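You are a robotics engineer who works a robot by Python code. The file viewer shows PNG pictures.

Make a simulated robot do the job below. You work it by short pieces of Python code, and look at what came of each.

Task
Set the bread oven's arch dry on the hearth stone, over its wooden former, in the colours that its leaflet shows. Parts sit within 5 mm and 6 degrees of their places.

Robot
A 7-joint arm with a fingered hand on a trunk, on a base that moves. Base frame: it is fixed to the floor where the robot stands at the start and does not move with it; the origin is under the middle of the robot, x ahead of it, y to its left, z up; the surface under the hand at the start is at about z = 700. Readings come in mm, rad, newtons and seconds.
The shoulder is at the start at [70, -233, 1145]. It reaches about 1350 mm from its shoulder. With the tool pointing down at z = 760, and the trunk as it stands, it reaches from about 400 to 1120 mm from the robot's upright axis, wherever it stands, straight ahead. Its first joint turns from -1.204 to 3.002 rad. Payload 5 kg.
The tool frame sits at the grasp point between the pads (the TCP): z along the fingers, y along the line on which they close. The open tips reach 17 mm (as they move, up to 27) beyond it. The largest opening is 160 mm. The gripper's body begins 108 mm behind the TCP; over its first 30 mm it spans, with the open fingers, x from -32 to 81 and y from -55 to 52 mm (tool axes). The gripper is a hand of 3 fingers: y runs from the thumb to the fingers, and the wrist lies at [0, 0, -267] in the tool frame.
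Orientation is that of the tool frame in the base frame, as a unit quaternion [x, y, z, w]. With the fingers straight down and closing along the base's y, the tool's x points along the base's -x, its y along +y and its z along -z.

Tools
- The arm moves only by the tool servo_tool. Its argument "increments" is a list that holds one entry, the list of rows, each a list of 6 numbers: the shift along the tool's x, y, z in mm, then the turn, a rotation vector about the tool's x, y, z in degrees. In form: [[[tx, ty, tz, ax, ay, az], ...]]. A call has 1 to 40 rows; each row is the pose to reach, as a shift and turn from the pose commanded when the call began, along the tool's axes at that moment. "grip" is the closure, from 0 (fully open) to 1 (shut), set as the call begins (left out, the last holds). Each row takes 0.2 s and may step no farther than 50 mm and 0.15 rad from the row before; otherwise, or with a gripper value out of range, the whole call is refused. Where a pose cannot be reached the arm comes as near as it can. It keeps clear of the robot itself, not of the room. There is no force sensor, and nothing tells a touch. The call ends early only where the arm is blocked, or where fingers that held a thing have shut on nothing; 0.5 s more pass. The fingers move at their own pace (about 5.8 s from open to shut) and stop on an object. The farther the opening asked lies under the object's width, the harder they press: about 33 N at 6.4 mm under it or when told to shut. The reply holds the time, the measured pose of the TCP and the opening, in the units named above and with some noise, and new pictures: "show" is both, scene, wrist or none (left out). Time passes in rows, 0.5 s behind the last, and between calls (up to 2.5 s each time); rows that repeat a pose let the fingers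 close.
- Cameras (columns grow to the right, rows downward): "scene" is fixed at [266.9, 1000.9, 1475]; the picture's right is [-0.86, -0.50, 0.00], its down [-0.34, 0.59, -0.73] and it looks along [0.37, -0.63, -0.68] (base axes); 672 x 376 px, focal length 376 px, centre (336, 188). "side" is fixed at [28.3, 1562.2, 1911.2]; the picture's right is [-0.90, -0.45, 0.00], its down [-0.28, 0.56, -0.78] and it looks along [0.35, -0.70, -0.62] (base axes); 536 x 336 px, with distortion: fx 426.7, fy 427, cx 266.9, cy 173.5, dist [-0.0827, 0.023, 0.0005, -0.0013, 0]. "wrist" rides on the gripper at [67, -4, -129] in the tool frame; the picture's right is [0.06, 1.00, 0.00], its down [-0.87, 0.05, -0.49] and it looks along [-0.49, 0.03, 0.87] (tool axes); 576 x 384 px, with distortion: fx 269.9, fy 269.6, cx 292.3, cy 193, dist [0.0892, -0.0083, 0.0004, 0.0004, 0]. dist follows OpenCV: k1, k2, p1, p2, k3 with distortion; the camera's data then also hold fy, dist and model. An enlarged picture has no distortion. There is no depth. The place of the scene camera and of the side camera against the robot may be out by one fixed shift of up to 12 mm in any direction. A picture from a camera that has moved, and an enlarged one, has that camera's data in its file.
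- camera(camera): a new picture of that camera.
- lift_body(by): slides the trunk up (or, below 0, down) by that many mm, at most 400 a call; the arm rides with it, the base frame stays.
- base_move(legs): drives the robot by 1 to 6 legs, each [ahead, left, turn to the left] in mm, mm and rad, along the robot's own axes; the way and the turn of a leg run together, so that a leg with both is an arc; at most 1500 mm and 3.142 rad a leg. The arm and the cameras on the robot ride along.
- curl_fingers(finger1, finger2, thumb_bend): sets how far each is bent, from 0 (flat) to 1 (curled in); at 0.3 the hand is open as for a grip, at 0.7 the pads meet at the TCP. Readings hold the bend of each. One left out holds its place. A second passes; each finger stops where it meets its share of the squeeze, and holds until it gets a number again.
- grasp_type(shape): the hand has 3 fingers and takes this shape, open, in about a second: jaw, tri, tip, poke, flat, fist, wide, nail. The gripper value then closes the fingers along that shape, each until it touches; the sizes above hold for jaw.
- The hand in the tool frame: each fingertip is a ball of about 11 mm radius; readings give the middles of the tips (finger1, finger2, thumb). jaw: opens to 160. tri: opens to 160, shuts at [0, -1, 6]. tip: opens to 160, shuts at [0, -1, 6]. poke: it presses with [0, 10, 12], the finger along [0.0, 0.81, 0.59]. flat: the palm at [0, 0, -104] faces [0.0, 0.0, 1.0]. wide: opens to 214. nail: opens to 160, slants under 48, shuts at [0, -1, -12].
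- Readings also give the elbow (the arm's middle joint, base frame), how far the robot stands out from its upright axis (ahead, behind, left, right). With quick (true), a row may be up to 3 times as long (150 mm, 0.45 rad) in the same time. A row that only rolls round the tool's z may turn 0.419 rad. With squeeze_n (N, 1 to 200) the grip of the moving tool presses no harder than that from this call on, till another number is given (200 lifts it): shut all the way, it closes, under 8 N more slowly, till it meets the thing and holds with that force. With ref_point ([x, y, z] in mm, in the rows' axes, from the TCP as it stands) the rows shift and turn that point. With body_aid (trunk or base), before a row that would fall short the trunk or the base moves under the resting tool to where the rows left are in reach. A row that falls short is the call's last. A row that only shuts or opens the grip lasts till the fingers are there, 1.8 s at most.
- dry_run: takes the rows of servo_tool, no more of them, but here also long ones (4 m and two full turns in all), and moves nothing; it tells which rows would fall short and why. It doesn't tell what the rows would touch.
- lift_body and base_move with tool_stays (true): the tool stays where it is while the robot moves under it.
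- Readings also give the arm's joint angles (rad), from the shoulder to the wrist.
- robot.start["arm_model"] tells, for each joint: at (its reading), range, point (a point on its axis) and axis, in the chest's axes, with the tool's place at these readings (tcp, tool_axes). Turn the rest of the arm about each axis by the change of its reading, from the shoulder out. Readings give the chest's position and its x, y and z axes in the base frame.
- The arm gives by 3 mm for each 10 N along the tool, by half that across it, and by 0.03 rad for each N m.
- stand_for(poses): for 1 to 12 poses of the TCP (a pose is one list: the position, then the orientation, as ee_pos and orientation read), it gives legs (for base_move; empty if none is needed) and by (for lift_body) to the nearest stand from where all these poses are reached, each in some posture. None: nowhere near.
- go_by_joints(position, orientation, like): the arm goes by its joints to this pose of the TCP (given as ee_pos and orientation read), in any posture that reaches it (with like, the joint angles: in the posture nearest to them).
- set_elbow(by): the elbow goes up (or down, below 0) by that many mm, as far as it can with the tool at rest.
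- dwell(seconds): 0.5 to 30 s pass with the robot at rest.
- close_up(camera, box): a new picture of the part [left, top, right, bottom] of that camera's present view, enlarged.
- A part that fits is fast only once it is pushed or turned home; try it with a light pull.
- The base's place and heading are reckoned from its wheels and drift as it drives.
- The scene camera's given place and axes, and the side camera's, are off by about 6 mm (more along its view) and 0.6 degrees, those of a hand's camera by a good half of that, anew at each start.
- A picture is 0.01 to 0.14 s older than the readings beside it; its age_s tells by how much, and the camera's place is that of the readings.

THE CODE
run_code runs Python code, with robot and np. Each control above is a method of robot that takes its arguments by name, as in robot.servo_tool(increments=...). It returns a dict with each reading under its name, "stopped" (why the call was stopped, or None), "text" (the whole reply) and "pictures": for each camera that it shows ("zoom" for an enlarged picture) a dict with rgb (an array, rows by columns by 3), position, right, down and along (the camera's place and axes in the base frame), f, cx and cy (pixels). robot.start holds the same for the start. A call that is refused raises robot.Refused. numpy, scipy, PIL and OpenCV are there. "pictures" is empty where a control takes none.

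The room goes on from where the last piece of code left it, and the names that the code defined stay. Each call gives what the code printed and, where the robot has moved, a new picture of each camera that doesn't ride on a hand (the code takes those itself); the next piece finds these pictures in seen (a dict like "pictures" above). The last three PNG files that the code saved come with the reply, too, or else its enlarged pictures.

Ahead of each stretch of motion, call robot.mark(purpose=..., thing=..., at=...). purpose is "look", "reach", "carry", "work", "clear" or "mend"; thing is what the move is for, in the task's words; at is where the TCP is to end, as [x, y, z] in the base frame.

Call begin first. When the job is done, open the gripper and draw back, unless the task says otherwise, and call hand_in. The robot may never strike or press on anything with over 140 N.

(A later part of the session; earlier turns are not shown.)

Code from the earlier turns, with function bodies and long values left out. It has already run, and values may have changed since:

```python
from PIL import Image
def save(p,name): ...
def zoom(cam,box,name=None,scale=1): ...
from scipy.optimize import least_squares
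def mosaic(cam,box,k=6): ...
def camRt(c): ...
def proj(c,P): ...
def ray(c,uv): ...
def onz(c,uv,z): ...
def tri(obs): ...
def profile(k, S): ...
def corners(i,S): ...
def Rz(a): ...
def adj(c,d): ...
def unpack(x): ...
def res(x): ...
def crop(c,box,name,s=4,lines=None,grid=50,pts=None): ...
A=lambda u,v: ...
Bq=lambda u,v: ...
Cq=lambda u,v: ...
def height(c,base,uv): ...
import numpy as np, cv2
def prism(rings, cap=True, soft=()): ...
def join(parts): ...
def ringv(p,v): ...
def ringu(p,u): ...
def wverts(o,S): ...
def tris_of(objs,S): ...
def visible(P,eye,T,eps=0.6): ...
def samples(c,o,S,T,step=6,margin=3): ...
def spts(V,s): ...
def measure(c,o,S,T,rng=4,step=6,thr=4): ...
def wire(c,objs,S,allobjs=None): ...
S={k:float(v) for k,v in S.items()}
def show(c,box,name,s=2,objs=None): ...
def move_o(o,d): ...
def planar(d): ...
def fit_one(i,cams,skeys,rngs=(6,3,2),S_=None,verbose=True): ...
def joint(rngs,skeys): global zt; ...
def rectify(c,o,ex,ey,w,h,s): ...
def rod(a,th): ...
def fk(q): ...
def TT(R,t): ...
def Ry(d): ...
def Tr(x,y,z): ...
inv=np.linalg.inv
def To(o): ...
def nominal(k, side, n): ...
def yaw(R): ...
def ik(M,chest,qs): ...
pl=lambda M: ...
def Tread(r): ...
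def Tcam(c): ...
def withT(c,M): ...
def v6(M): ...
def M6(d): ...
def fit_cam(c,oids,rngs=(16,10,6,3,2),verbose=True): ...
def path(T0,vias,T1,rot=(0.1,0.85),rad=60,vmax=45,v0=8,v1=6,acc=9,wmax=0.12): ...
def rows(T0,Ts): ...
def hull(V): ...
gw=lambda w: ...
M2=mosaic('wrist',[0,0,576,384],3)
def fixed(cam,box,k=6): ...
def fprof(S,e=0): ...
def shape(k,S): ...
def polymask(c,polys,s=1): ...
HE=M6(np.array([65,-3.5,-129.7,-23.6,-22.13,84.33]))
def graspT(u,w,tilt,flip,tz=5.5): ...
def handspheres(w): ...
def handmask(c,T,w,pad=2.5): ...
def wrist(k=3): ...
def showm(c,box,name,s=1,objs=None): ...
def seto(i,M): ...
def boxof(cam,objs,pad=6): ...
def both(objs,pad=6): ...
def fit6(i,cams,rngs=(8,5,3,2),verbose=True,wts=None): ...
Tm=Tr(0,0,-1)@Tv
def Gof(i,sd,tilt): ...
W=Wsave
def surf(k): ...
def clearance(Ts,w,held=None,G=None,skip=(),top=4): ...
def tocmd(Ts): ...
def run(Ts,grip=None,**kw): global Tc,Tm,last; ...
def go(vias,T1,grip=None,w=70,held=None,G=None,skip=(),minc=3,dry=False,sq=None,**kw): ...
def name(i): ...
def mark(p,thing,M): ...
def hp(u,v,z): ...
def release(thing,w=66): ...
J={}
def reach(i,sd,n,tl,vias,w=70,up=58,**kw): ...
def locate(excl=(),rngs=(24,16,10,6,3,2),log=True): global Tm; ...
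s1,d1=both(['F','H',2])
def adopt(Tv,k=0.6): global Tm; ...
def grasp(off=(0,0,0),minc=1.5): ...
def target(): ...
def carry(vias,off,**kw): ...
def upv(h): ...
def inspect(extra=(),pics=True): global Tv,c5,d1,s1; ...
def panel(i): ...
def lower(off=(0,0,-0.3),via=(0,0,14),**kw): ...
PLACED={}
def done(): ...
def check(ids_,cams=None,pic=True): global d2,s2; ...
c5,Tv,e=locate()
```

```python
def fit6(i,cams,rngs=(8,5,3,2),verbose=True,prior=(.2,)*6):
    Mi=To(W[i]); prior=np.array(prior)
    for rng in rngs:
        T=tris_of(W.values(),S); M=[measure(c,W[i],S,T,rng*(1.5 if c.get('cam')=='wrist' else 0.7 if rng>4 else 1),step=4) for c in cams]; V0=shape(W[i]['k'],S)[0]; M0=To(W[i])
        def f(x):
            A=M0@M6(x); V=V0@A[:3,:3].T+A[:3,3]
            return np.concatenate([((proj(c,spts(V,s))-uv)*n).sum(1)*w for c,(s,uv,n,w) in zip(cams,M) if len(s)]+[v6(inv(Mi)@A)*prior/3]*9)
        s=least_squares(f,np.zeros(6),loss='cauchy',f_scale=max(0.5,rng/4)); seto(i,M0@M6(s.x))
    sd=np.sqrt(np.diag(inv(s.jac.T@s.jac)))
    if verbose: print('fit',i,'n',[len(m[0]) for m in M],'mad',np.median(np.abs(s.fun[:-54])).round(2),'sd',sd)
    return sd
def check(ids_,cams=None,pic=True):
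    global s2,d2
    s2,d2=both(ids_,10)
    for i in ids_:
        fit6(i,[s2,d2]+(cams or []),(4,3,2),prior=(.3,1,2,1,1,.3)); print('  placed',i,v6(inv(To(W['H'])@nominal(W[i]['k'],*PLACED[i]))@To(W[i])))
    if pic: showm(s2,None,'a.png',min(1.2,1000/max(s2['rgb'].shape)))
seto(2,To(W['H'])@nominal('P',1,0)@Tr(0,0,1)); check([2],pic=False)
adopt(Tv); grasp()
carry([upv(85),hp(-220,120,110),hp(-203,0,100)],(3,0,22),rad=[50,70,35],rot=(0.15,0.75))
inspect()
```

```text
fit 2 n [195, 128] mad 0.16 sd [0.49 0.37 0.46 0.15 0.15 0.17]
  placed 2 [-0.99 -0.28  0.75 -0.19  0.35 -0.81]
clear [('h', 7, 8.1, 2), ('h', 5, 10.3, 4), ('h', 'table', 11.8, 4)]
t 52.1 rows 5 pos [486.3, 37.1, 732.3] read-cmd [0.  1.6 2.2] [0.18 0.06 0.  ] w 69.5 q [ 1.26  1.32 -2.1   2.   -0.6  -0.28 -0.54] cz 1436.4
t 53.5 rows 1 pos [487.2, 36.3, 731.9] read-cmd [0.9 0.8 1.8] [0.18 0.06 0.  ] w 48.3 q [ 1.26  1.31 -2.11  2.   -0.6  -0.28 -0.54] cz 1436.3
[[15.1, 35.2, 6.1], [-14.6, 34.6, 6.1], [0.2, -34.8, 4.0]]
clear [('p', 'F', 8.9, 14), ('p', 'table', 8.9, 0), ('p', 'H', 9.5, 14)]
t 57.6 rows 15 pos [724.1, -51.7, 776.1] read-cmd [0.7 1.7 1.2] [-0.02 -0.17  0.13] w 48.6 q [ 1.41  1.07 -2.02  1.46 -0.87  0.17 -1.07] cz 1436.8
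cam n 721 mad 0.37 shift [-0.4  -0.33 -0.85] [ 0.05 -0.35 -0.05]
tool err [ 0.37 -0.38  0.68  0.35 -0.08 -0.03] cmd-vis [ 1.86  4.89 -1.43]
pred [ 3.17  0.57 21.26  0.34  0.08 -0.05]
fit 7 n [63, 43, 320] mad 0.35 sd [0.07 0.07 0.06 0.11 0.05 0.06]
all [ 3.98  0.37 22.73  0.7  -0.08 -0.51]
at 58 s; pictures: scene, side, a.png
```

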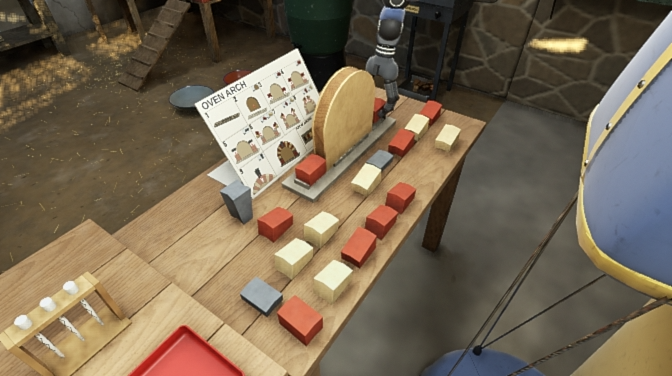

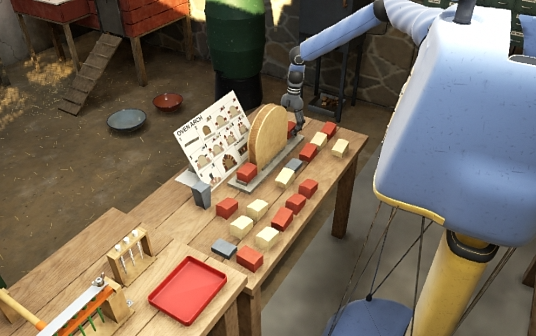

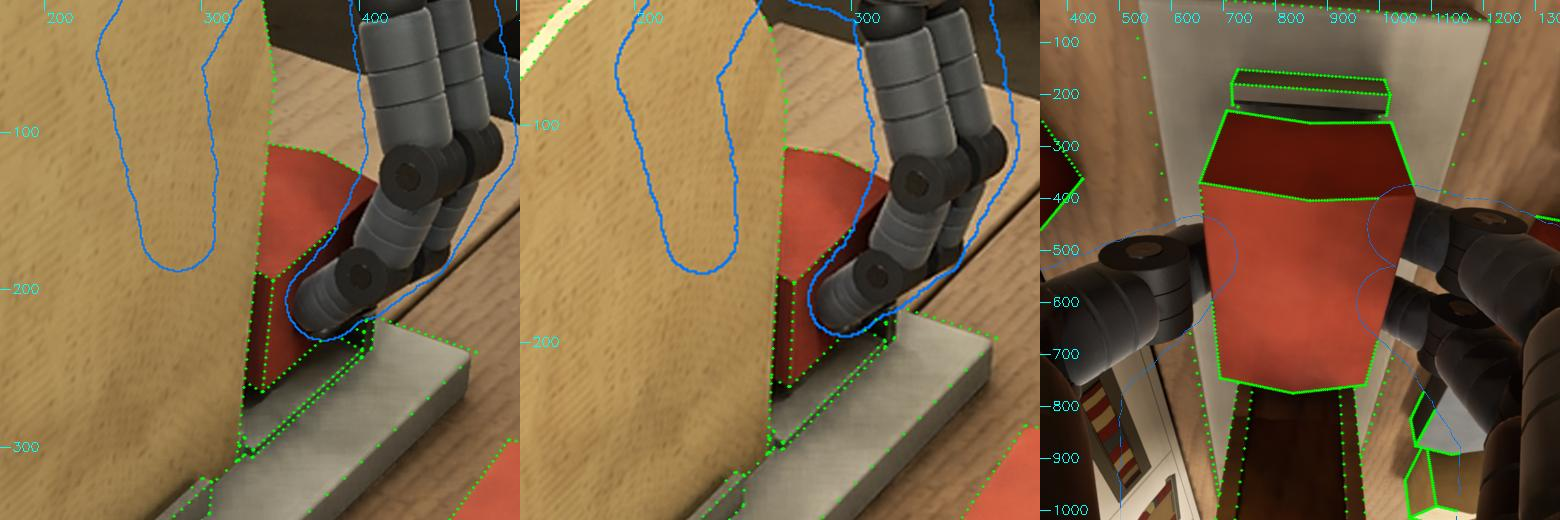

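```python
lower(off=(0,0,0.3),via=(0,0,16)); inspect()
```

```text
clear [('p', 'H', 0.0, 5), ('p', 'F', 6.3, 2), ('h', 'H', 12.0, 5)]
t 59.1 rows 6 pos [722.5, -47.7, 754.9] read-cmd [-1.3  1.7  2.4] [0.21 0.04 0.21] w 48.7 q [ 1.38  1.05 -2.02  1.42 -0.85  0.19 -1.08] cz 1436.9
cam n 608 mad 0.36 shift [-0.81  0.34  0.64] [0.15 0.08 0.01]
tool err [-0.74  1.03 -0.73 -0.09 -0.15  0.01] cmd-vis [ 2.83  4.25 -2.31]
pred [-0.62 -1.07  1.19 -0.09  0.15  0.01]
fit 7 n [59, 41, 252] mad 0.29 sd [0.07 0.06 0.06 0.1  0.06 0.06]
all [-0.94 -1.01  1.12  0.1   0.12  0.15]
at 59 s; pictures: scene, side, a.png
```

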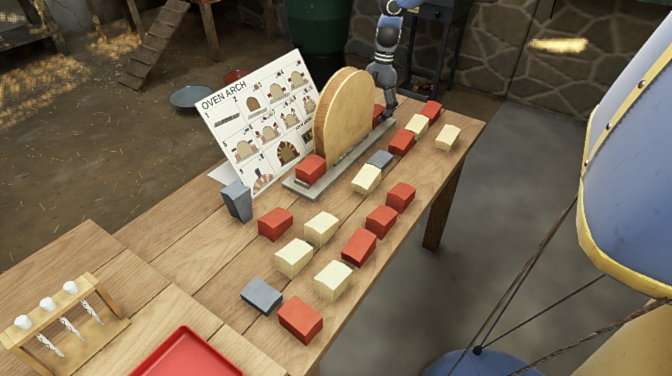

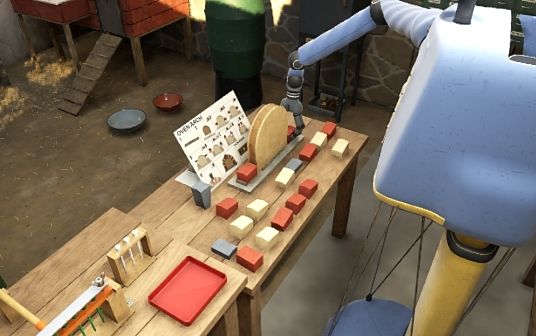

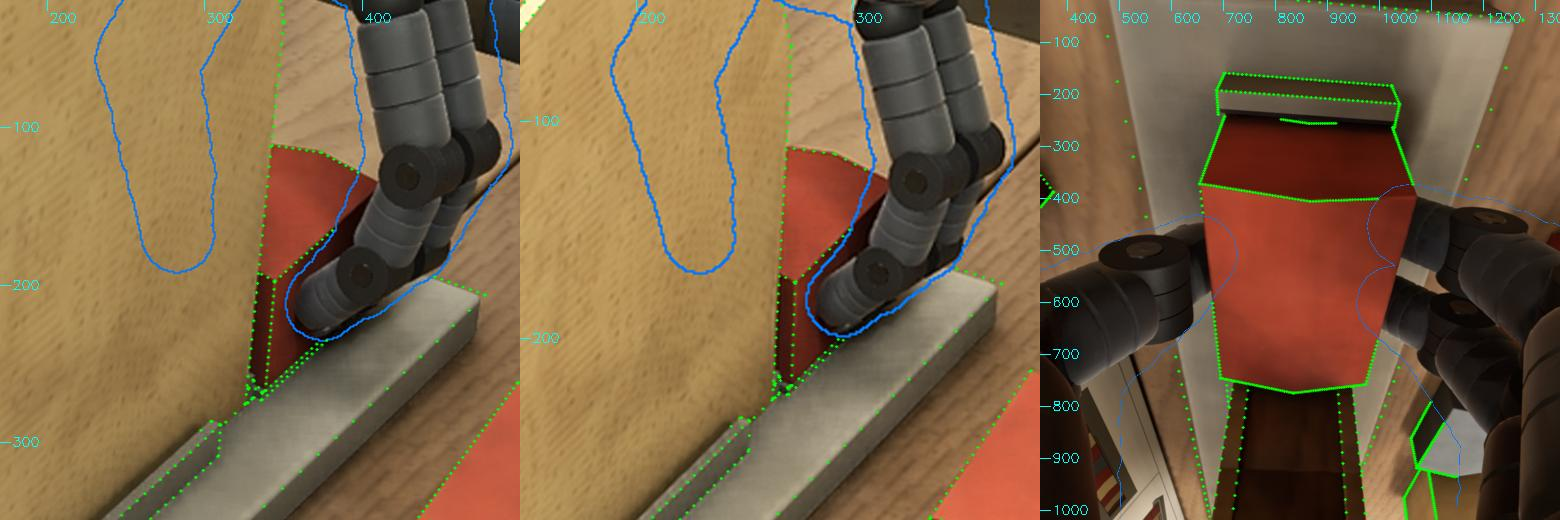

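```python
done()
reach(1,-1,1,10,[hp(-203,0,118),hp(-203,-135,118)],rad=[45,45],rot=(0.3,0.9),vmax=30)
c5,Tv,e=locate(excl=(7,)); showm(c5,None,'b.png',.45); check([7],[c5],pic=False)
```

```text
t 60.3 rows 1 pos [722.8, -46.8, 752.0] read-cmd [-1.   2.6 -0.5] [0.05 0.06 0.05] w 68.1 q [ 1.38  1.04 -2.02  1.42 -0.85  0.19 -1.08] cz 1436.8
clear [('h', 7, 6.4, 1), ('h', 'H', 24.5, 0), ('h', 1, 27.8, 10)]
t 62.9 rows 11 pos [866.0, -79.8, 788.7] read-cmd [-1.   0.9 -0.2] [ 0.07 -0.06 -0.06] w 70.0 q [ 1.44  0.76 -2.11  0.94 -0.99  0.44 -1.53] cz 1436.5
cam n 519 mad 0.39 shift [-0.5  -1.89 -1.2 ] [-0.02  0.24 -0.25]
tool err [ 1.76  1.07  0.83 -0.19 -0.05  0.29] cmd-vis [ 2.48  6.7  -0.31]
fit 7 n [102, 70, 0] mad 0.13 sd [0.74 0.37 0.49 0.2  0.31 0.15]
  placed 7 [-0.27 -0.4   1.26  0.65 -0.2   0.14]
at 63 s; pictures: scene, side, b.png
```

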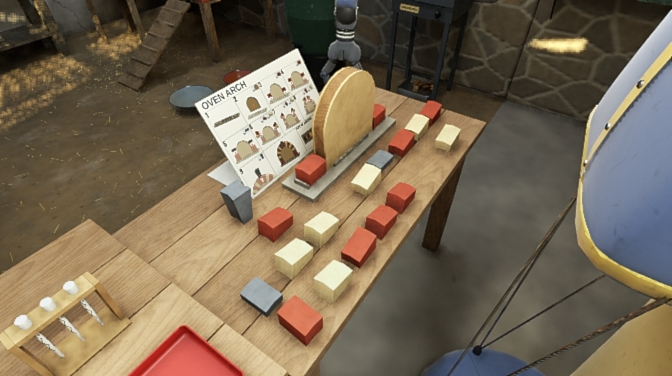

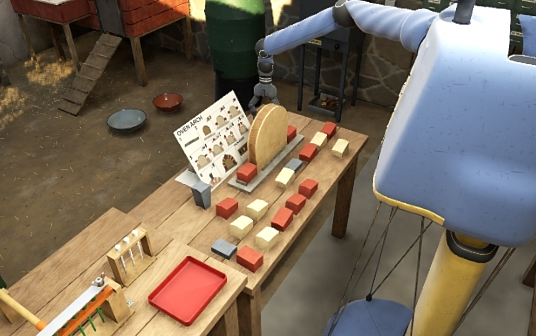

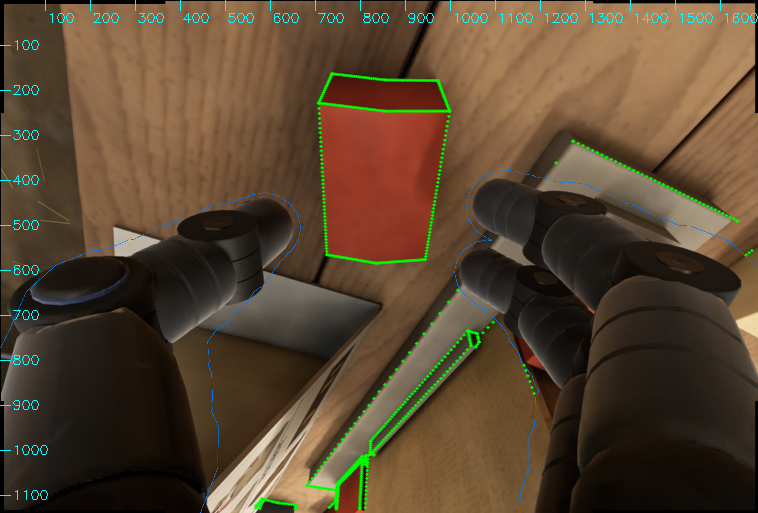

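```python
adopt(Tv); grasp()
carry([upv(112),hp(-194,0,122)],(6,0,16),rad=[55,25],rot=(0.15,0.7),vmax=30)
inspect()
```

```text
clear [('h', 1, 8.1, 2), ('h', 'table', 12.6, 4), ('h', 'H', 23.2, 4)]
t 64.4 rows 5 pos [868.3, -79.2, 733.3] read-cmd [ 0.7 -0.4  1.3] [-0.08 -0.09 -0.22] w 70.0 q [ 1.36  0.71 -2.11  0.83 -0.93  0.47 -1.54] cz 1436.5
t 66.3 rows 1 pos [867.2, -77.9, 732.5] read-cmd [-0.4  0.9  0.5] [0.05 0.22 0.22] w 48.4 q [ 1.36  0.7  -2.11  0.83 -0.93  0.47 -1.55] cz 1436.5
[[14.8, 35.7, 5.7], [-14.3, 35.7, 6.0], [0.2, -35.4, 5.6]]
clear [('p', 'table', 9.0, 0), ('p', 'F', 10.3, 11), ('p', 7, 15.2, 11)]
t 69.8 rows 12 pos [725.3, -52.7, 820.7] read-cmd [1.9 1.3 1.8] [ 0.15 -0.05  0.31] w 48.4 q [ 1.48  1.09 -2.    1.52 -0.96  0.13 -1.04] cz 1436.6
cam n 690 mad 0.27 shift [2.04 2.04 1.27] [ 0.18 -0.08  0.31]
tool err [-2.81 -1.51 -1.08  0.01 -0.19 -0.31] cmd-vis [ 0.75  4.26 -1.86]
pred [ 3.32  1.54 17.56  0.06  0.19  0.31]
fit 1 n [66, 47, 302] mad 0.36 sd [0.09 0.09 0.07 0.13 0.06 0.08]
all [ 3.42  1.18 17.24  0.77 -0.09 -0.4 ]
at 70 s; pictures: scene, side, a.png
```

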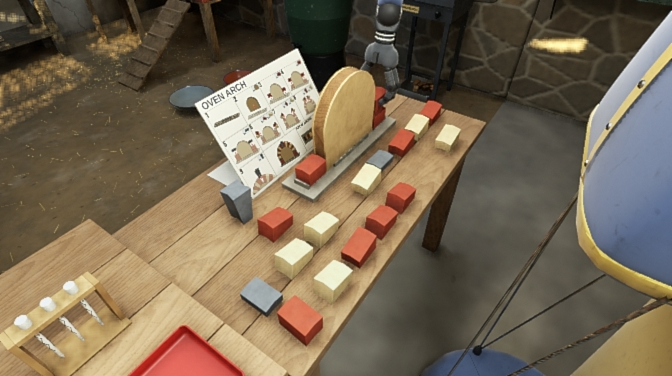

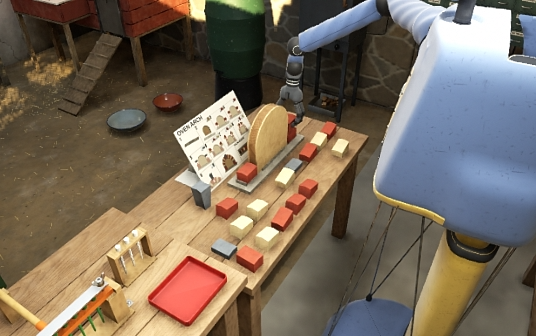

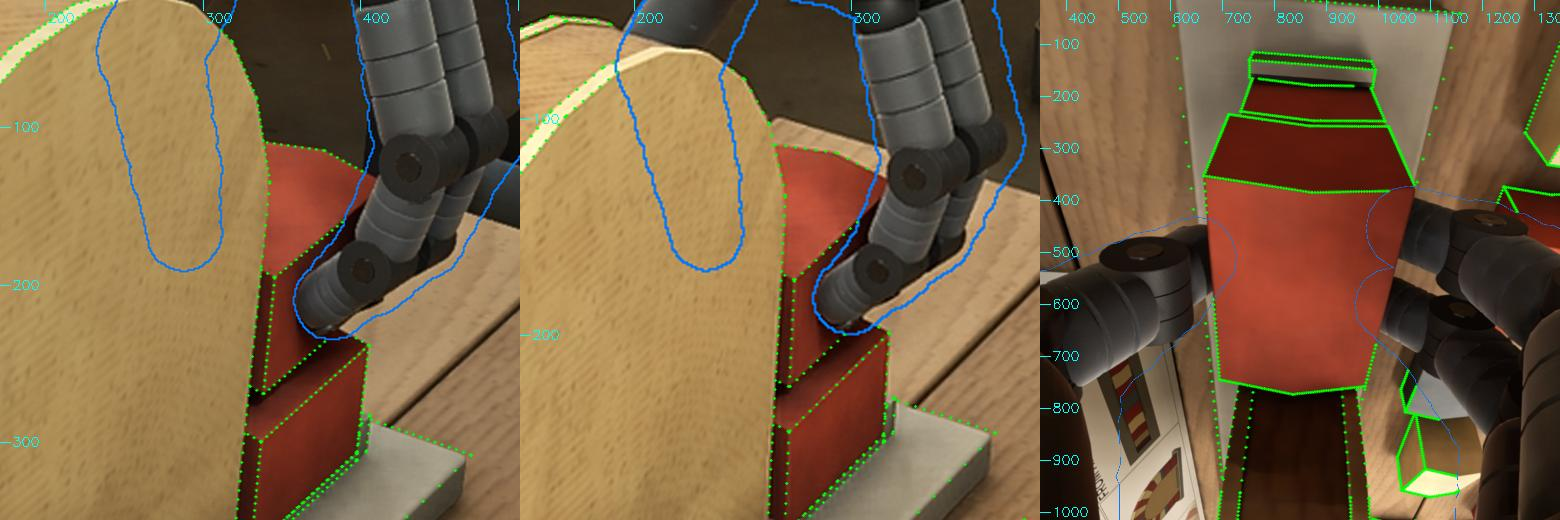

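```python
def handmask(c,T,w,pad=2.5):
    sp=handspheres(w)
    if c.get('cam')=='wrist': sp=sp[sp[:,2]>-100]
    c['sph']=(sp[:,:3]@T[:3,:3].T+T[:3,3],sp[:,3]+pad); c['mask']=None; return c
_samples=samples
def samples(c,o,S,T,step=6,margin=3):
    s=_samples(c,o,S,T,step,margin)
    if len(s) and c.get('sph') is not None:
        C,r=c['sph']; eye=c['position']; D=spts(wverts(o,S),s)-eye; L=np.linalg.norm(D,axis=1); D/=L[:,None]; t=D@(C-eye).T; d2=((C-eye)**2).sum(1)[None]-t*t
        s=s[~((d2<r*r)&(t-np.sqrt(np.maximum(r*r-d2,0))<L[:,None])&(t>0)).any(1)]
    return s
inspect(pics=False)
lower(off=(0.3,0,-0.3),via=(0.3,0,9)); inspect()
```

```text
cam n 738 mad 0.26 shift [2.04 2.04 1.28] [ 0.18 -0.08  0.31]
tool err [-2.81 -1.51 -1.09  0.01 -0.19 -0.31] cmd-vis [ 0.75  4.26 -1.87]
pred [ 3.32  1.54 17.57  0.06  0.19  0.31]
fit 1 n [64, 47, 342] mad 0.44 sd [0.09 0.1  0.07 0.14 0.06 0.06]
all [ 3.32  1.18 17.16  0.65 -0.01 -0.22]
clear [('p', 7, -0.5, 4), ('p', 'F', 5.0, 2), ('h', 7, 13.8, 4)]
t 71.0 rows 5 pos [723.6, -49.0, 804.4] read-cmd [0.7 1.9 3. ] [ 0.02 -0.27 -0.03] w 48.5 q [ 1.45  1.07 -2.    1.5  -0.95  0.13 -1.04] cz 1436.7
cam n 596 mad 0.27 shift [-1.52  0.15  1.88] [-0.22 -0.2  -0.21]
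tool err [ 0.1   0.79 -1.59  0.25  0.21  0.17] cmd-vis [ 1.55  4.58 -3.42]
pred [ 0.8  -0.64  1.25  0.22 -0.21 -0.21]
fit 1 n [60, 43, 284] mad 0.28 sd [0.05 0.05 0.05 0.08 0.05 0.05]
all [ 0.3  -0.65  1.16  0.29  0.23 -0.27]
at 71 s; pictures: scene, side, a.png
```

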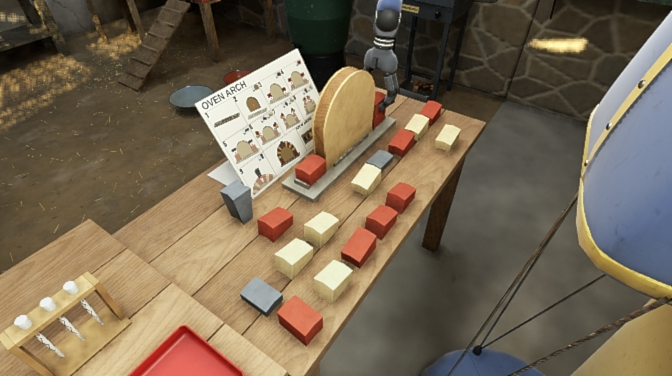

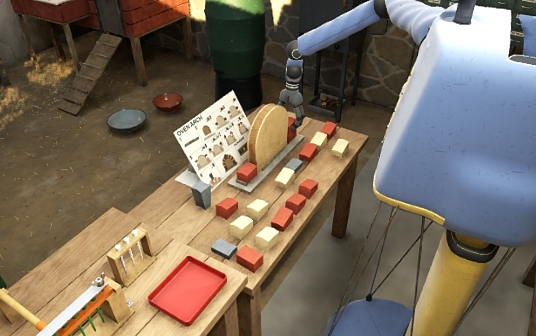

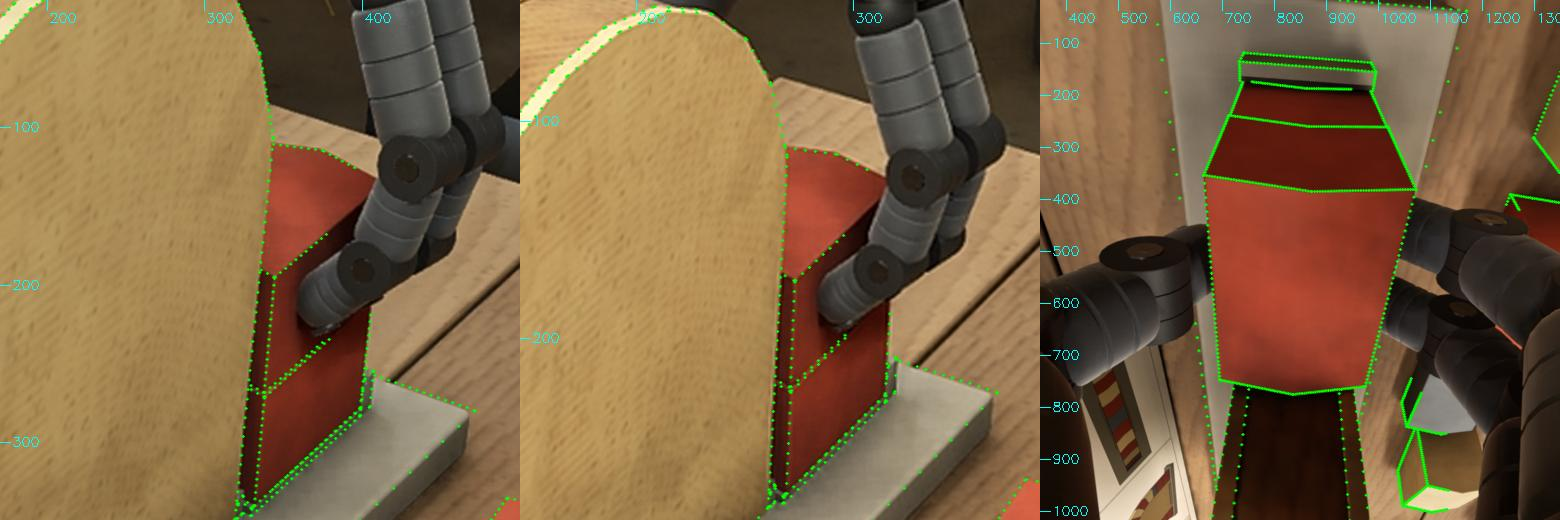

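```python
Tm=Tr(0,0,0.5)@Tm
done()
reach(18,1,1,17,[hp(-203,0,168),hp(-195,175,170),hp(545,261,150)],rad=[45,90,80],rot=(0.35,0.88),vmax=45)
c5,Tv,e=locate(); showm(c5,None,'b.png',.45); check([1],pic=False)
```

```text
t 72.2 rows 1 pos [723.9, -49.7, 801.6] read-cmd [1.  1.2 0.2] [ 0.1  -0.2  -0.03] w 67.8 q [ 1.45  1.07 -2.    1.5  -0.95  0.13 -1.05] cz 1436.6
clear [('h', 1, 6.4, 0), ('h', 18, 26.3, 29), ('h', 7, 28.6, 0)]
t 79.1 rows 30 pos [530.6, 711.9, 790.6] read-cmd [0.4 2.7 2.8] [ 0.26 -0.19  0.11] w 69.2 q [ 1.34  0.   -1.93  1.55 -1.16  0.07  1.73] cz 1436.6
cam n 654 mad 0.33 shift [0.61 0.39 0.94] [ 0.47  0.08 -0.12]
tool err [ 0.13  1.55 -0.91 -0.46  0.16 -0.02] cmd-vis [ 0.35  2.76 -3.28]
fit 1 n [106, 73] mad 0.14 sd [0.74 0.38 0.46 0.2  0.28 0.15]
  placed 1 [ 0.98 -0.39  1.24  0.39 -0.26 -0.23]
at 79 s; pictures: scene, side, b.png
```

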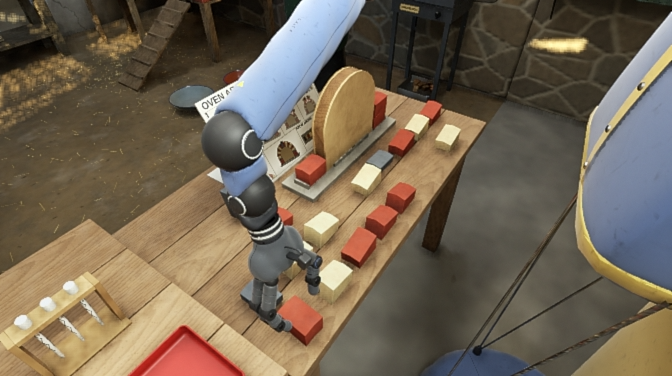

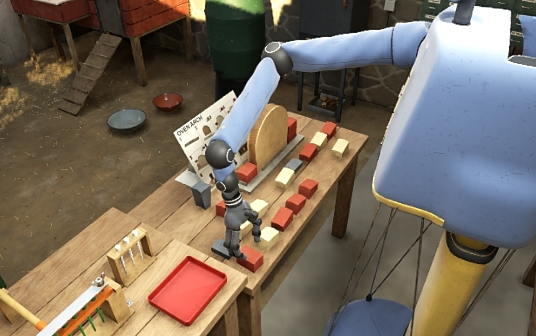

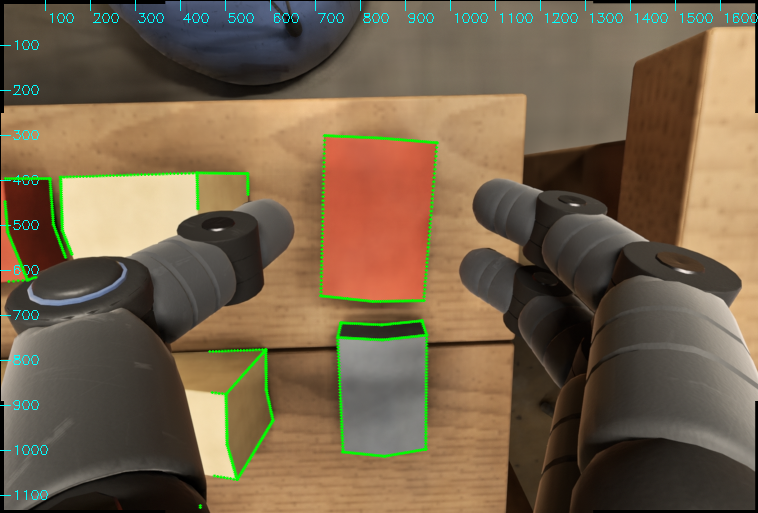

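```python
adopt(Tv); grasp()
carry([upv(115),hp(215,0,130)],(6,0,16),rad=[60,60],rot=(0.15,0.75))
inspect()
```

```text
clear [('h', 18, 8.1, 2), ('h', 15, 10.1, 4), ('h', 'table', 10.8, 4)]
t 80.6 rows 5 pos [530.6, 709.9, 729.3] read-cmd [0.8 2.2 0.4] [-0.11  0.15  0.14] w 69.2 q [ 1.28 -0.02 -1.98  1.46 -1.12  0.05  1.67] cz 1436.1
t 82.1 rows 1 pos [531.1, 709.8, 728.4] read-cmd [ 1.3  2.1 -0.5] [-0.01  0.03  0.13] w 48.8 q [ 1.27 -0.02 -1.98  1.46 -1.12  0.04  1.67] cz 1437.0
[[14.8, 35.1, 5.8], [-15.3, 35.4, 6.4], [-0.3, -35.1, 3.9]]
clear [('p', 'F', 8.7, 23), ('p', 'table', 9.6, 0), ('p', 2, 15.7, 23)]
t 87.5 rows 24 pos [754.7, 315.5, 816.4] read-cmd [0.4 0.3 0.7] [-0.15  0.   -0.25] w 48.8 q [ 1.59  0.31 -2.24  1.56 -1.21 -0.06 -0.21] cz 1437.9
cam n 555 mad 0.48 shift [-3.19 -0.61 -0.87] [-0.54 -0.48 -0.39]
tool err [1.69 1.65 1.66 0.39 0.49 0.53] cmd-vis [ 2.18  4.71 -2.18]
pred [ 3.62  1.37 14.93 -0.53  0.49 -0.39]
fit 18 n [124, 86, 240] mad 0.23 sd [0.09 0.1  0.06 0.14 0.13 0.04]
all [ 3.9   2.23 16.73 -0.35  0.55 -0.1 ]
at 88 s; pictures: scene, side, a.png
```

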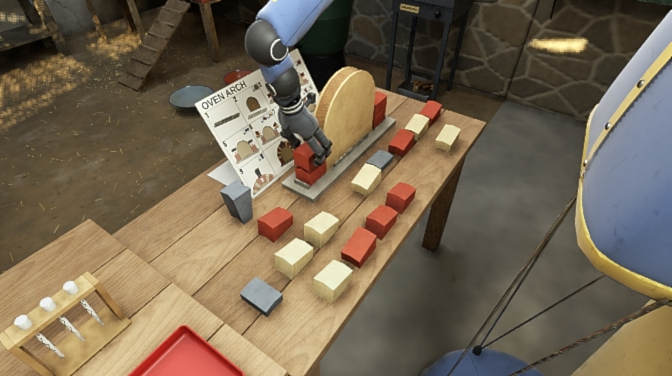

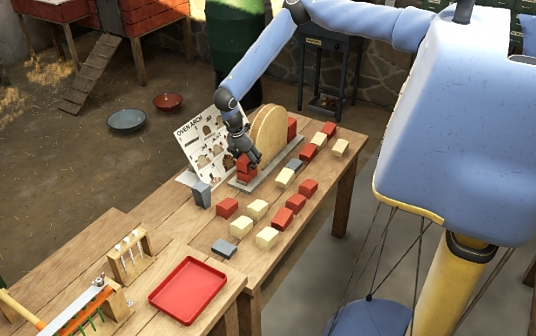

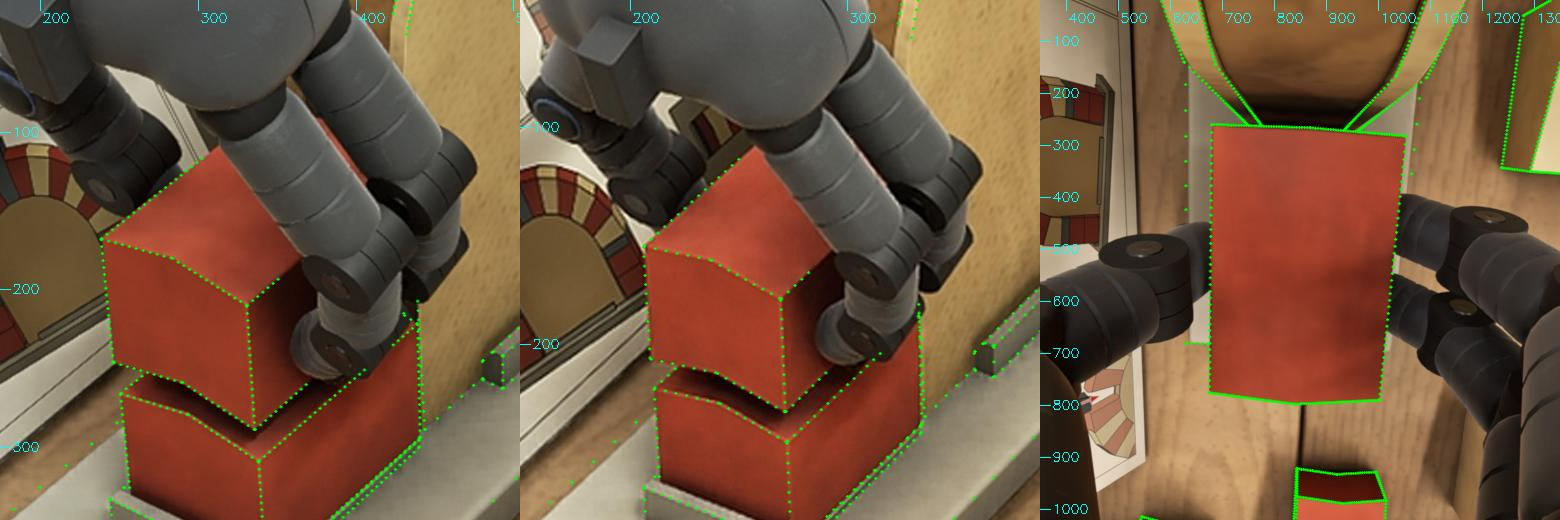

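```python
lower(off=(0.3,0,0.2),via=(0.3,0,9)); inspect()
```

```text
clear [('p', 2, 0.2, 4), ('p', 'F', 3.5, 2), ('h', 2, 10.6, 4)]
t 88.8 rows 5 pos [755.8, 313.6, 800.4] read-cmd [-0.5  2.5  1.2] [-0.31 -0.06 -0.3 ] w 48.8 q [ 1.57  0.31 -2.24  1.54 -1.19 -0.06 -0.23] cz 1438.0
cam n 436 mad 0.42 shift [0.34 1.14 1.59] [-0.15  0.1  -0.04]
tool err [-0.29 -0.03 -1.68 -0.1   0.16  0.01] cmd-vis [ 2.08  3.95 -3.7 ]
pred [ 0.98  0.02  1.73  0.09  0.16 -0.04]
fit 18 n [125, 85, 240] mad 0.19 sd [0.1  0.1  0.06 0.14 0.13 0.05]
all [ 0.76  0.1   1.92  0.1   0.61 -0.04]
at 89 s; pictures: scene, side, a.png
```

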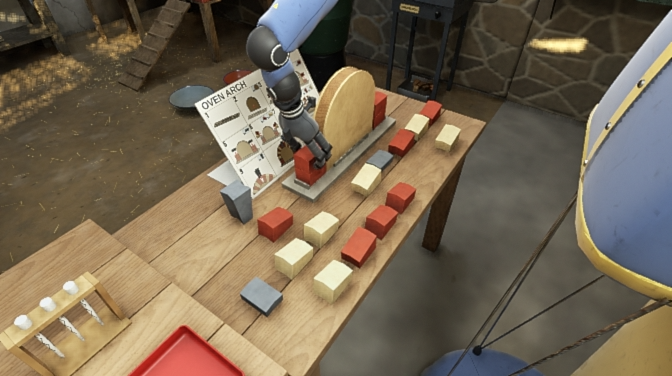

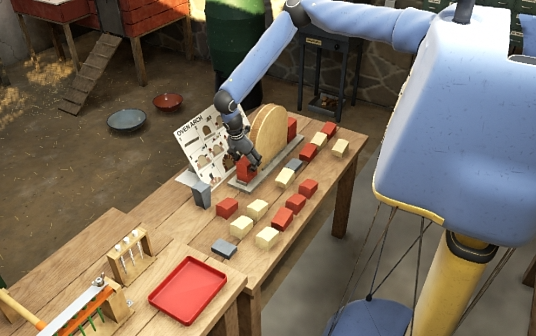

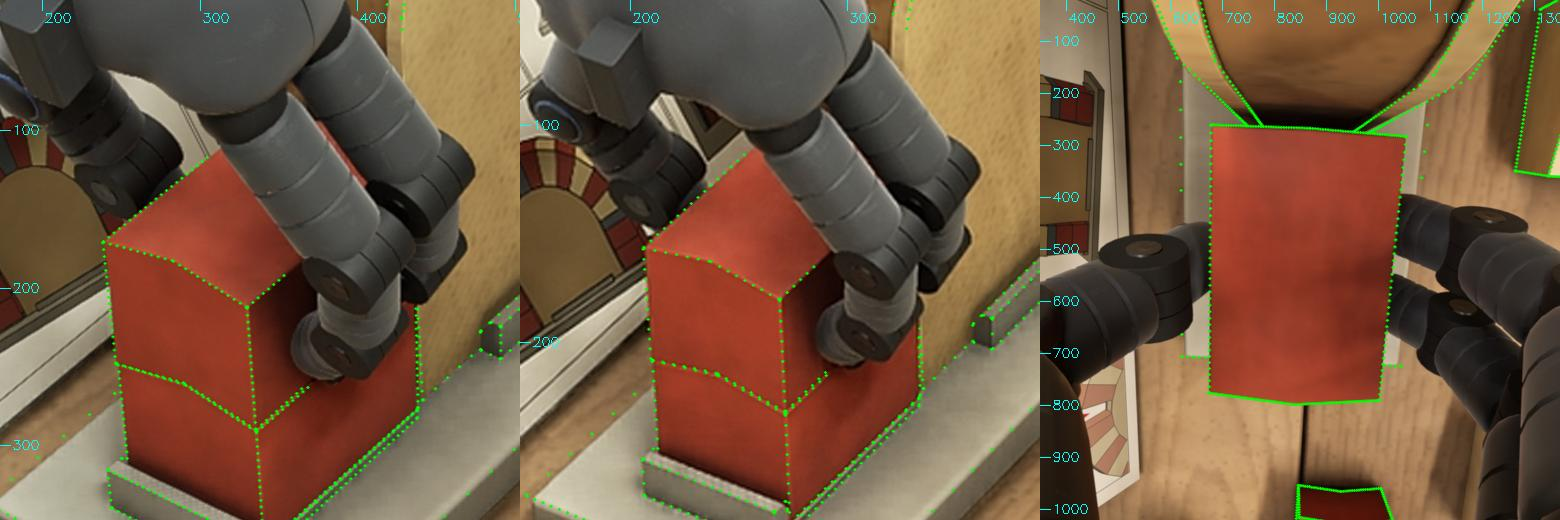

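```python
done(); seto(18,Tr(0,0,-0.7)@To(W[18]))
reach(17,1,0,5,[hp(205,0,168),hp(545,149,135)],w=68,up=48,rad=[50,70],rot=(0.25,0.85),vmax=40)
c5,Tv,e=locate(); showm(c5,None,'b.png',.45); check([18],pic=False)
```

```text
t 90.0 rows 1 pos [756.3, 312.3, 800.0] read-cmd [-0.   1.2  0.8] [-0.23  0.02 -0.31] w 67.3 q [ 1.57  0.31 -2.24  1.54 -1.19 -0.06 -0.23] cz 1437.9
clear [('h', 18, 6.2, 1), ('h', 2, 25.1, 0), ('h', 'table2', 26.3, 21)]
t 94.9 rows 22 pos [641.5, 703.2, 769.2] read-cmd [-0.3  2.4  2. ] [0.2  0.16 0.06] w 67.4 q [ 1.34 -0.02 -1.94  1.41 -1.17 -0.09  1.54] cz 1436.9
cam n 434 mad 0.21 shift [-0.82  0.1  -0.22] [ 0.55 -0.35  0.28]
tool err [ 0.15  1.64 -0.09 -0.55 -0.3  -0.33] cmd-vis [ 2.16  3.06 -2.28]
fit 18 n [228, 147] mad 0.13 sd [0.42 0.32 0.39 0.13 0.12 0.15]
  placed 18 [ 0.19 -0.07  1.23 -0.01  0.3  -0.54]
at 95 s; pictures: scene, side, b.png
```

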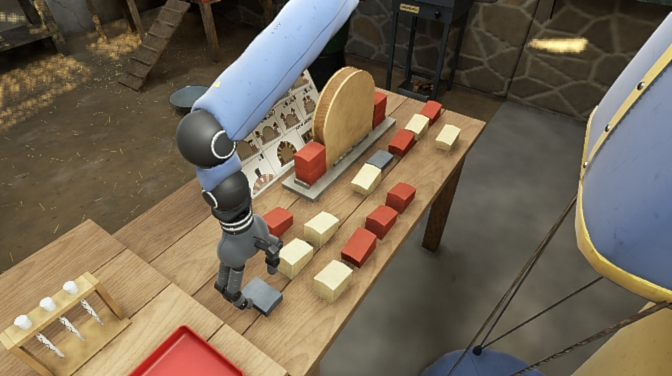

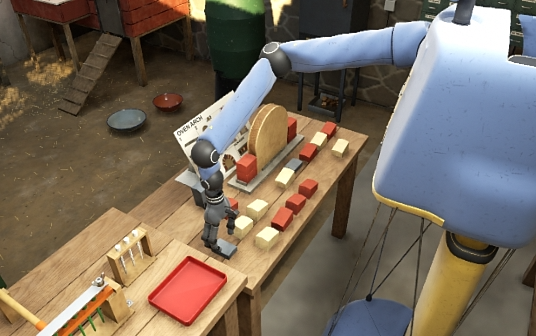

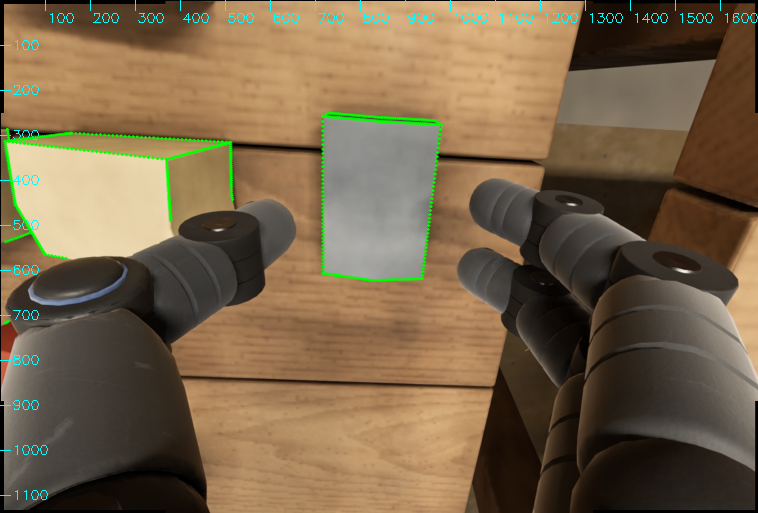

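```python
def grasp(off=(0,0,0),minc=1.5):
    i=J['i']; Tg=To(W[i])@J['G0']@Tr(*off); h=Tm[2,3]-Tg[2,3]
    go([Tg[:3,3]+[0,0,0.72*h]],Tg,w=J['w'],minc=minc,rad=10,vmax=16,v0=7,v1=4,acc=6,rot=(0,0.35))
    r=run([Tm],1); print(np.array(r['fingertips']).tolist()); assert 44<r['gripper_width']<57
    J['G']=inv(To(W[i]))@Tm
adopt(Tv); grasp()
carry([upv(125),hp(222,0,160)],(8,0,16),rad=[60,50],rot=(0.2,0.75))
inspect()
```

```text
clear [('h', 'table', 2.9, 4), ('h', 17, 7.1, 3), ('h', 14, 8.8, 4)]
t 96.3 rows 5 pos [642.5, 701.5, 722.1] read-cmd [0.7 2.3 3. ] [0.06 0.09 0.02] w 67.3 q [ 1.29 -0.04 -1.97  1.33 -1.14 -0.1   1.49] cz 1436.8
t 98.0 rows 1 pos [642.0, 701.4, 721.7] read-cmd [0.2 2.2 2.6] [0.06 0.09 0.02] w 49.4 q [ 1.29 -0.04 -1.97  1.33 -1.14 -0.1   1.49] cz 1436.8
[[15.4, 33.2, 6.3], [-14.4, 34.9, 5.6], [0.2, -35.9, 3.9]]
clear [('p', 'table', 9.4, 0), ('p', 'F', 9.7, 23), ('h', 'table', 12.1, 0)]
t 103.3 rows 24 pos [756.3, 319.0, 853.9] read-cmd [0.1 2.7 0. ] [-0.08 -0.04 -0.25] w 49.0 q [ 1.62  0.48 -2.15  1.68 -1.09 -0.04 -0.29] cz 1437.6
cam n 908 mad 0.48 shift [-0.47 -1.4  -0.84] [-0.09 -0.27 -0.13]
tool err [ 1.51 -0.42  1.06  0.26  0.07  0.15] cmd-vis [ 1.88  4.69 -1.36]
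pred [ 6.38 -0.52 15.09 -0.27  0.07 -0.13]
fit 17 n [112, 75, 295] mad 0.36 sd [0.06 0.06 0.08 0.19 0.12 0.06]
all [ 5.17 -1.12 15.68 -0.34  0.25 -0.1 ]
at 103 s; pictures: scene, side, a.png
```

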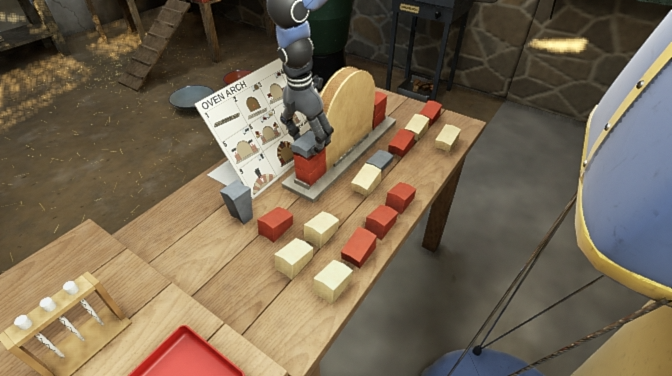

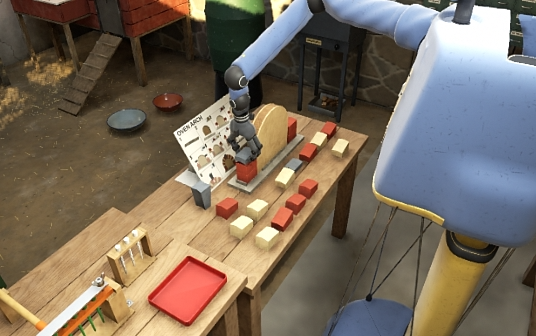

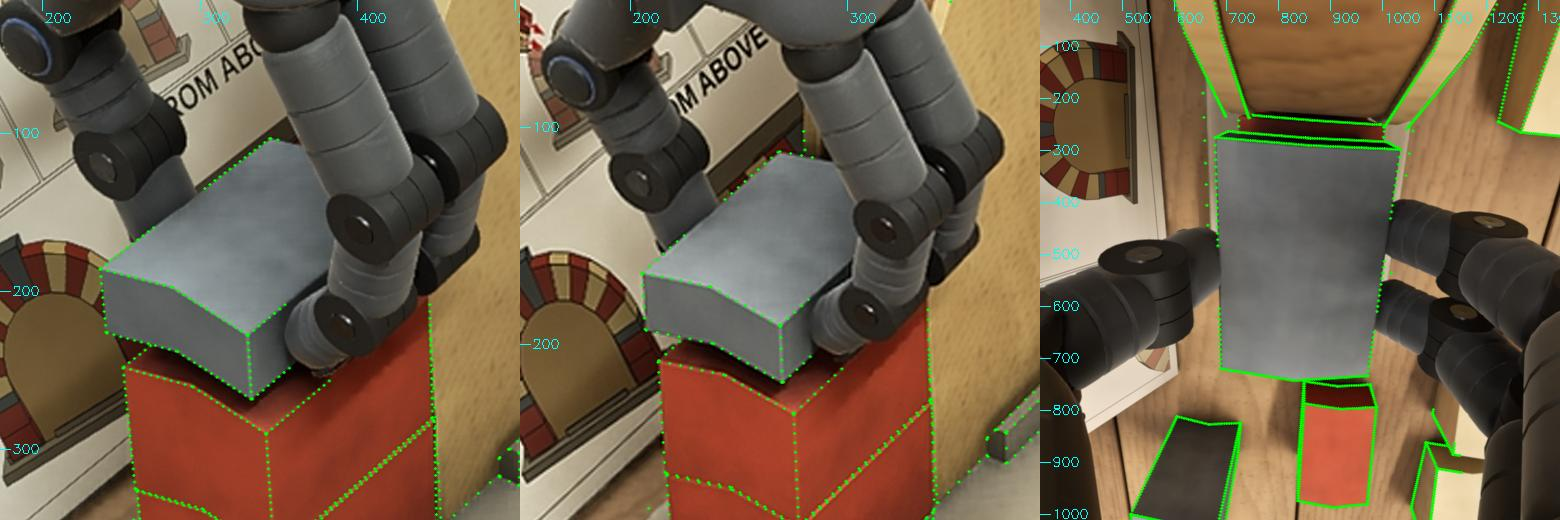

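```python
lower(off=(0.2,0,-0.2),via=(0.3,0,8)); inspect()
```

```text
clear [('p', 18, -0.3, 3), ('p', 'F', 2.5, 2), ('h', 18, 4.6, 3)]
t 104.3 rows 4 pos [755.2, 312.6, 840.8] read-cmd [0.5 1.2 2.8] [ 0.14 -0.05 -0.2 ] w 49.0 q [ 1.61  0.48 -2.16  1.66 -1.08 -0.05 -0.3 ] cz 1437.7
cam n 872 mad 0.43 shift [-0.65  0.33  2.1 ] [ 0.15 -0.03 -0.09]
tool err [-0.44  0.56 -2.28  0.01 -0.15  0.09] cmd-vis [ 2.38  4.02 -3.6 ]
pred [ 0.87  0.55  2.04 -0.01 -0.15 -0.09]
fit 17 n [114, 75, 196] mad 0.3 sd [0.07 0.06 0.09 0.17 0.12 0.08]
all [ 0.94  0.64  1.86 -0.12 -0.04 -0.15]
at 104 s; pictures: scene, side, a.png
```

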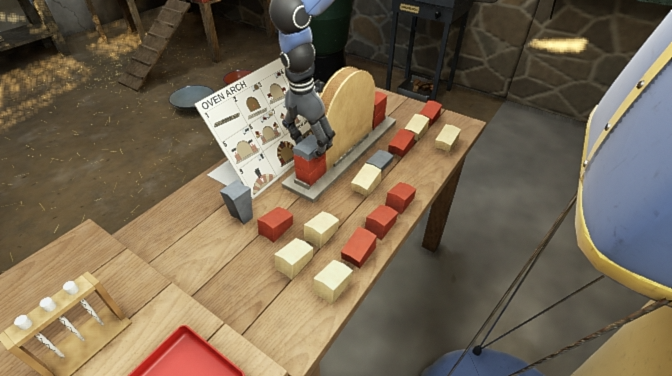

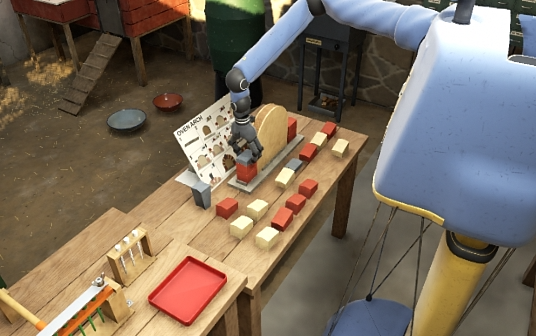

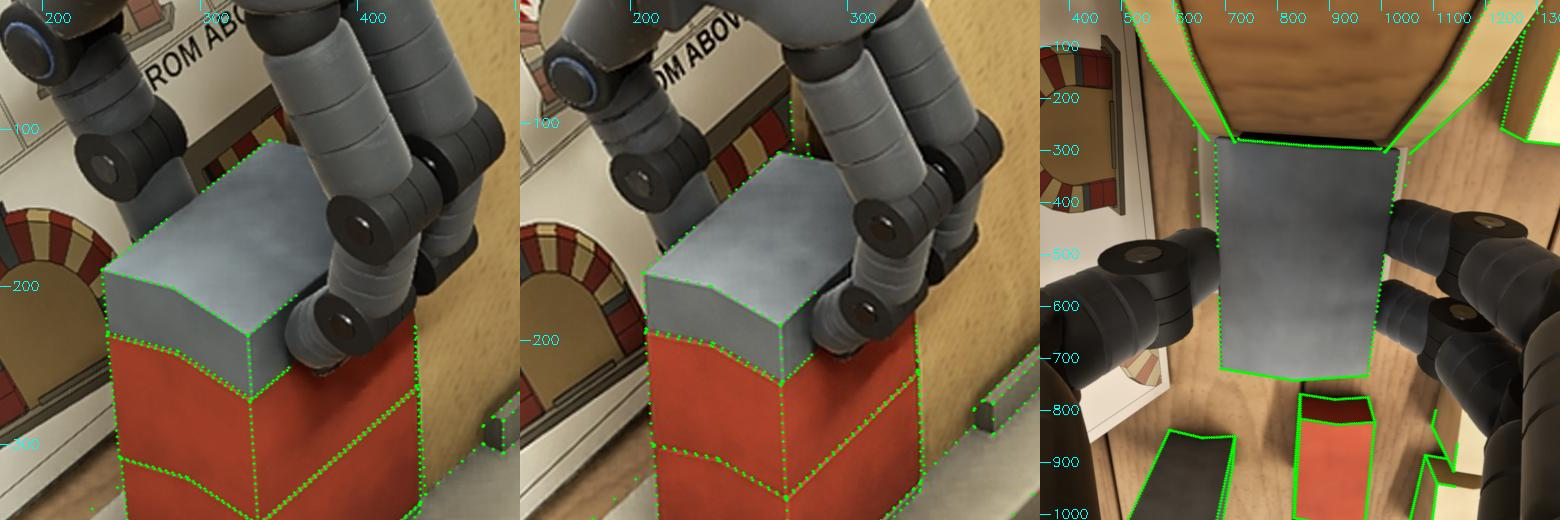

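```python
ct=withT(M2,HE); t_,d_=ray(ct,np.array([122,430])/.7); kn=t_+d_*(15-t_[0])/d_[0]; print('thumb knuckle',kn); assert kn[1]>-76
done(); seto(17,Tr(0,0,-0.6)@To(W[17]))
reach(8,-1,0,3,[hp(200,0,190),hp(185,160,180),hp(10,150,110)],w=68,up=48,rad=[45,70,50],rot=(0.3,0.85),vmax=36)
c5,Tv,e=locate(); showm(c5,None,'b.png',.45); check([17],pic=False)
```

```text
thumb knuckle [ 15.   -70.59 -57.32]
t 105.4 rows 1 pos [754.1, 312.5, 838.4] read-cmd [-0.6  1.1  0.4] [ 0.14 -0.05 -0.2 ] w 67.0 q [ 1.61  0.48 -2.16  1.66 -1.07 -0.05 -0.3 ] cz 1437.6
clear [('h', 17, 6.7, 0), ('h', 18, 19.6, 0), ('h', 'F', 20.5, 14)]
t 109.2 rows 15 pos [612.8, 132.8, 770.0] read-cmd [0.2 2.3 2. ] [ 0.02 -0.31  0.04] w 67.1 q [ 1.49  0.94 -2.18  1.9  -0.88 -0.22 -0.58] cz 1436.6
cam n 966 mad 0.38 shift [-0.69 -0.42  0.1 ] [0.41 0.02 0.25]
tool err [-0.4   1.1  -0.59 -0.08 -0.4  -0.24] cmd-vis [ 2.93  4.19 -1.97]
fit 17 n [201, 128] mad 0.19 sd [0.49 0.39 0.45 0.16 0.13 0.16]
  placed 17 [ 0.42  0.3   1.43 -0.32  0.29 -0.38]
at 109 s; pictures: scene, side, b.png
```

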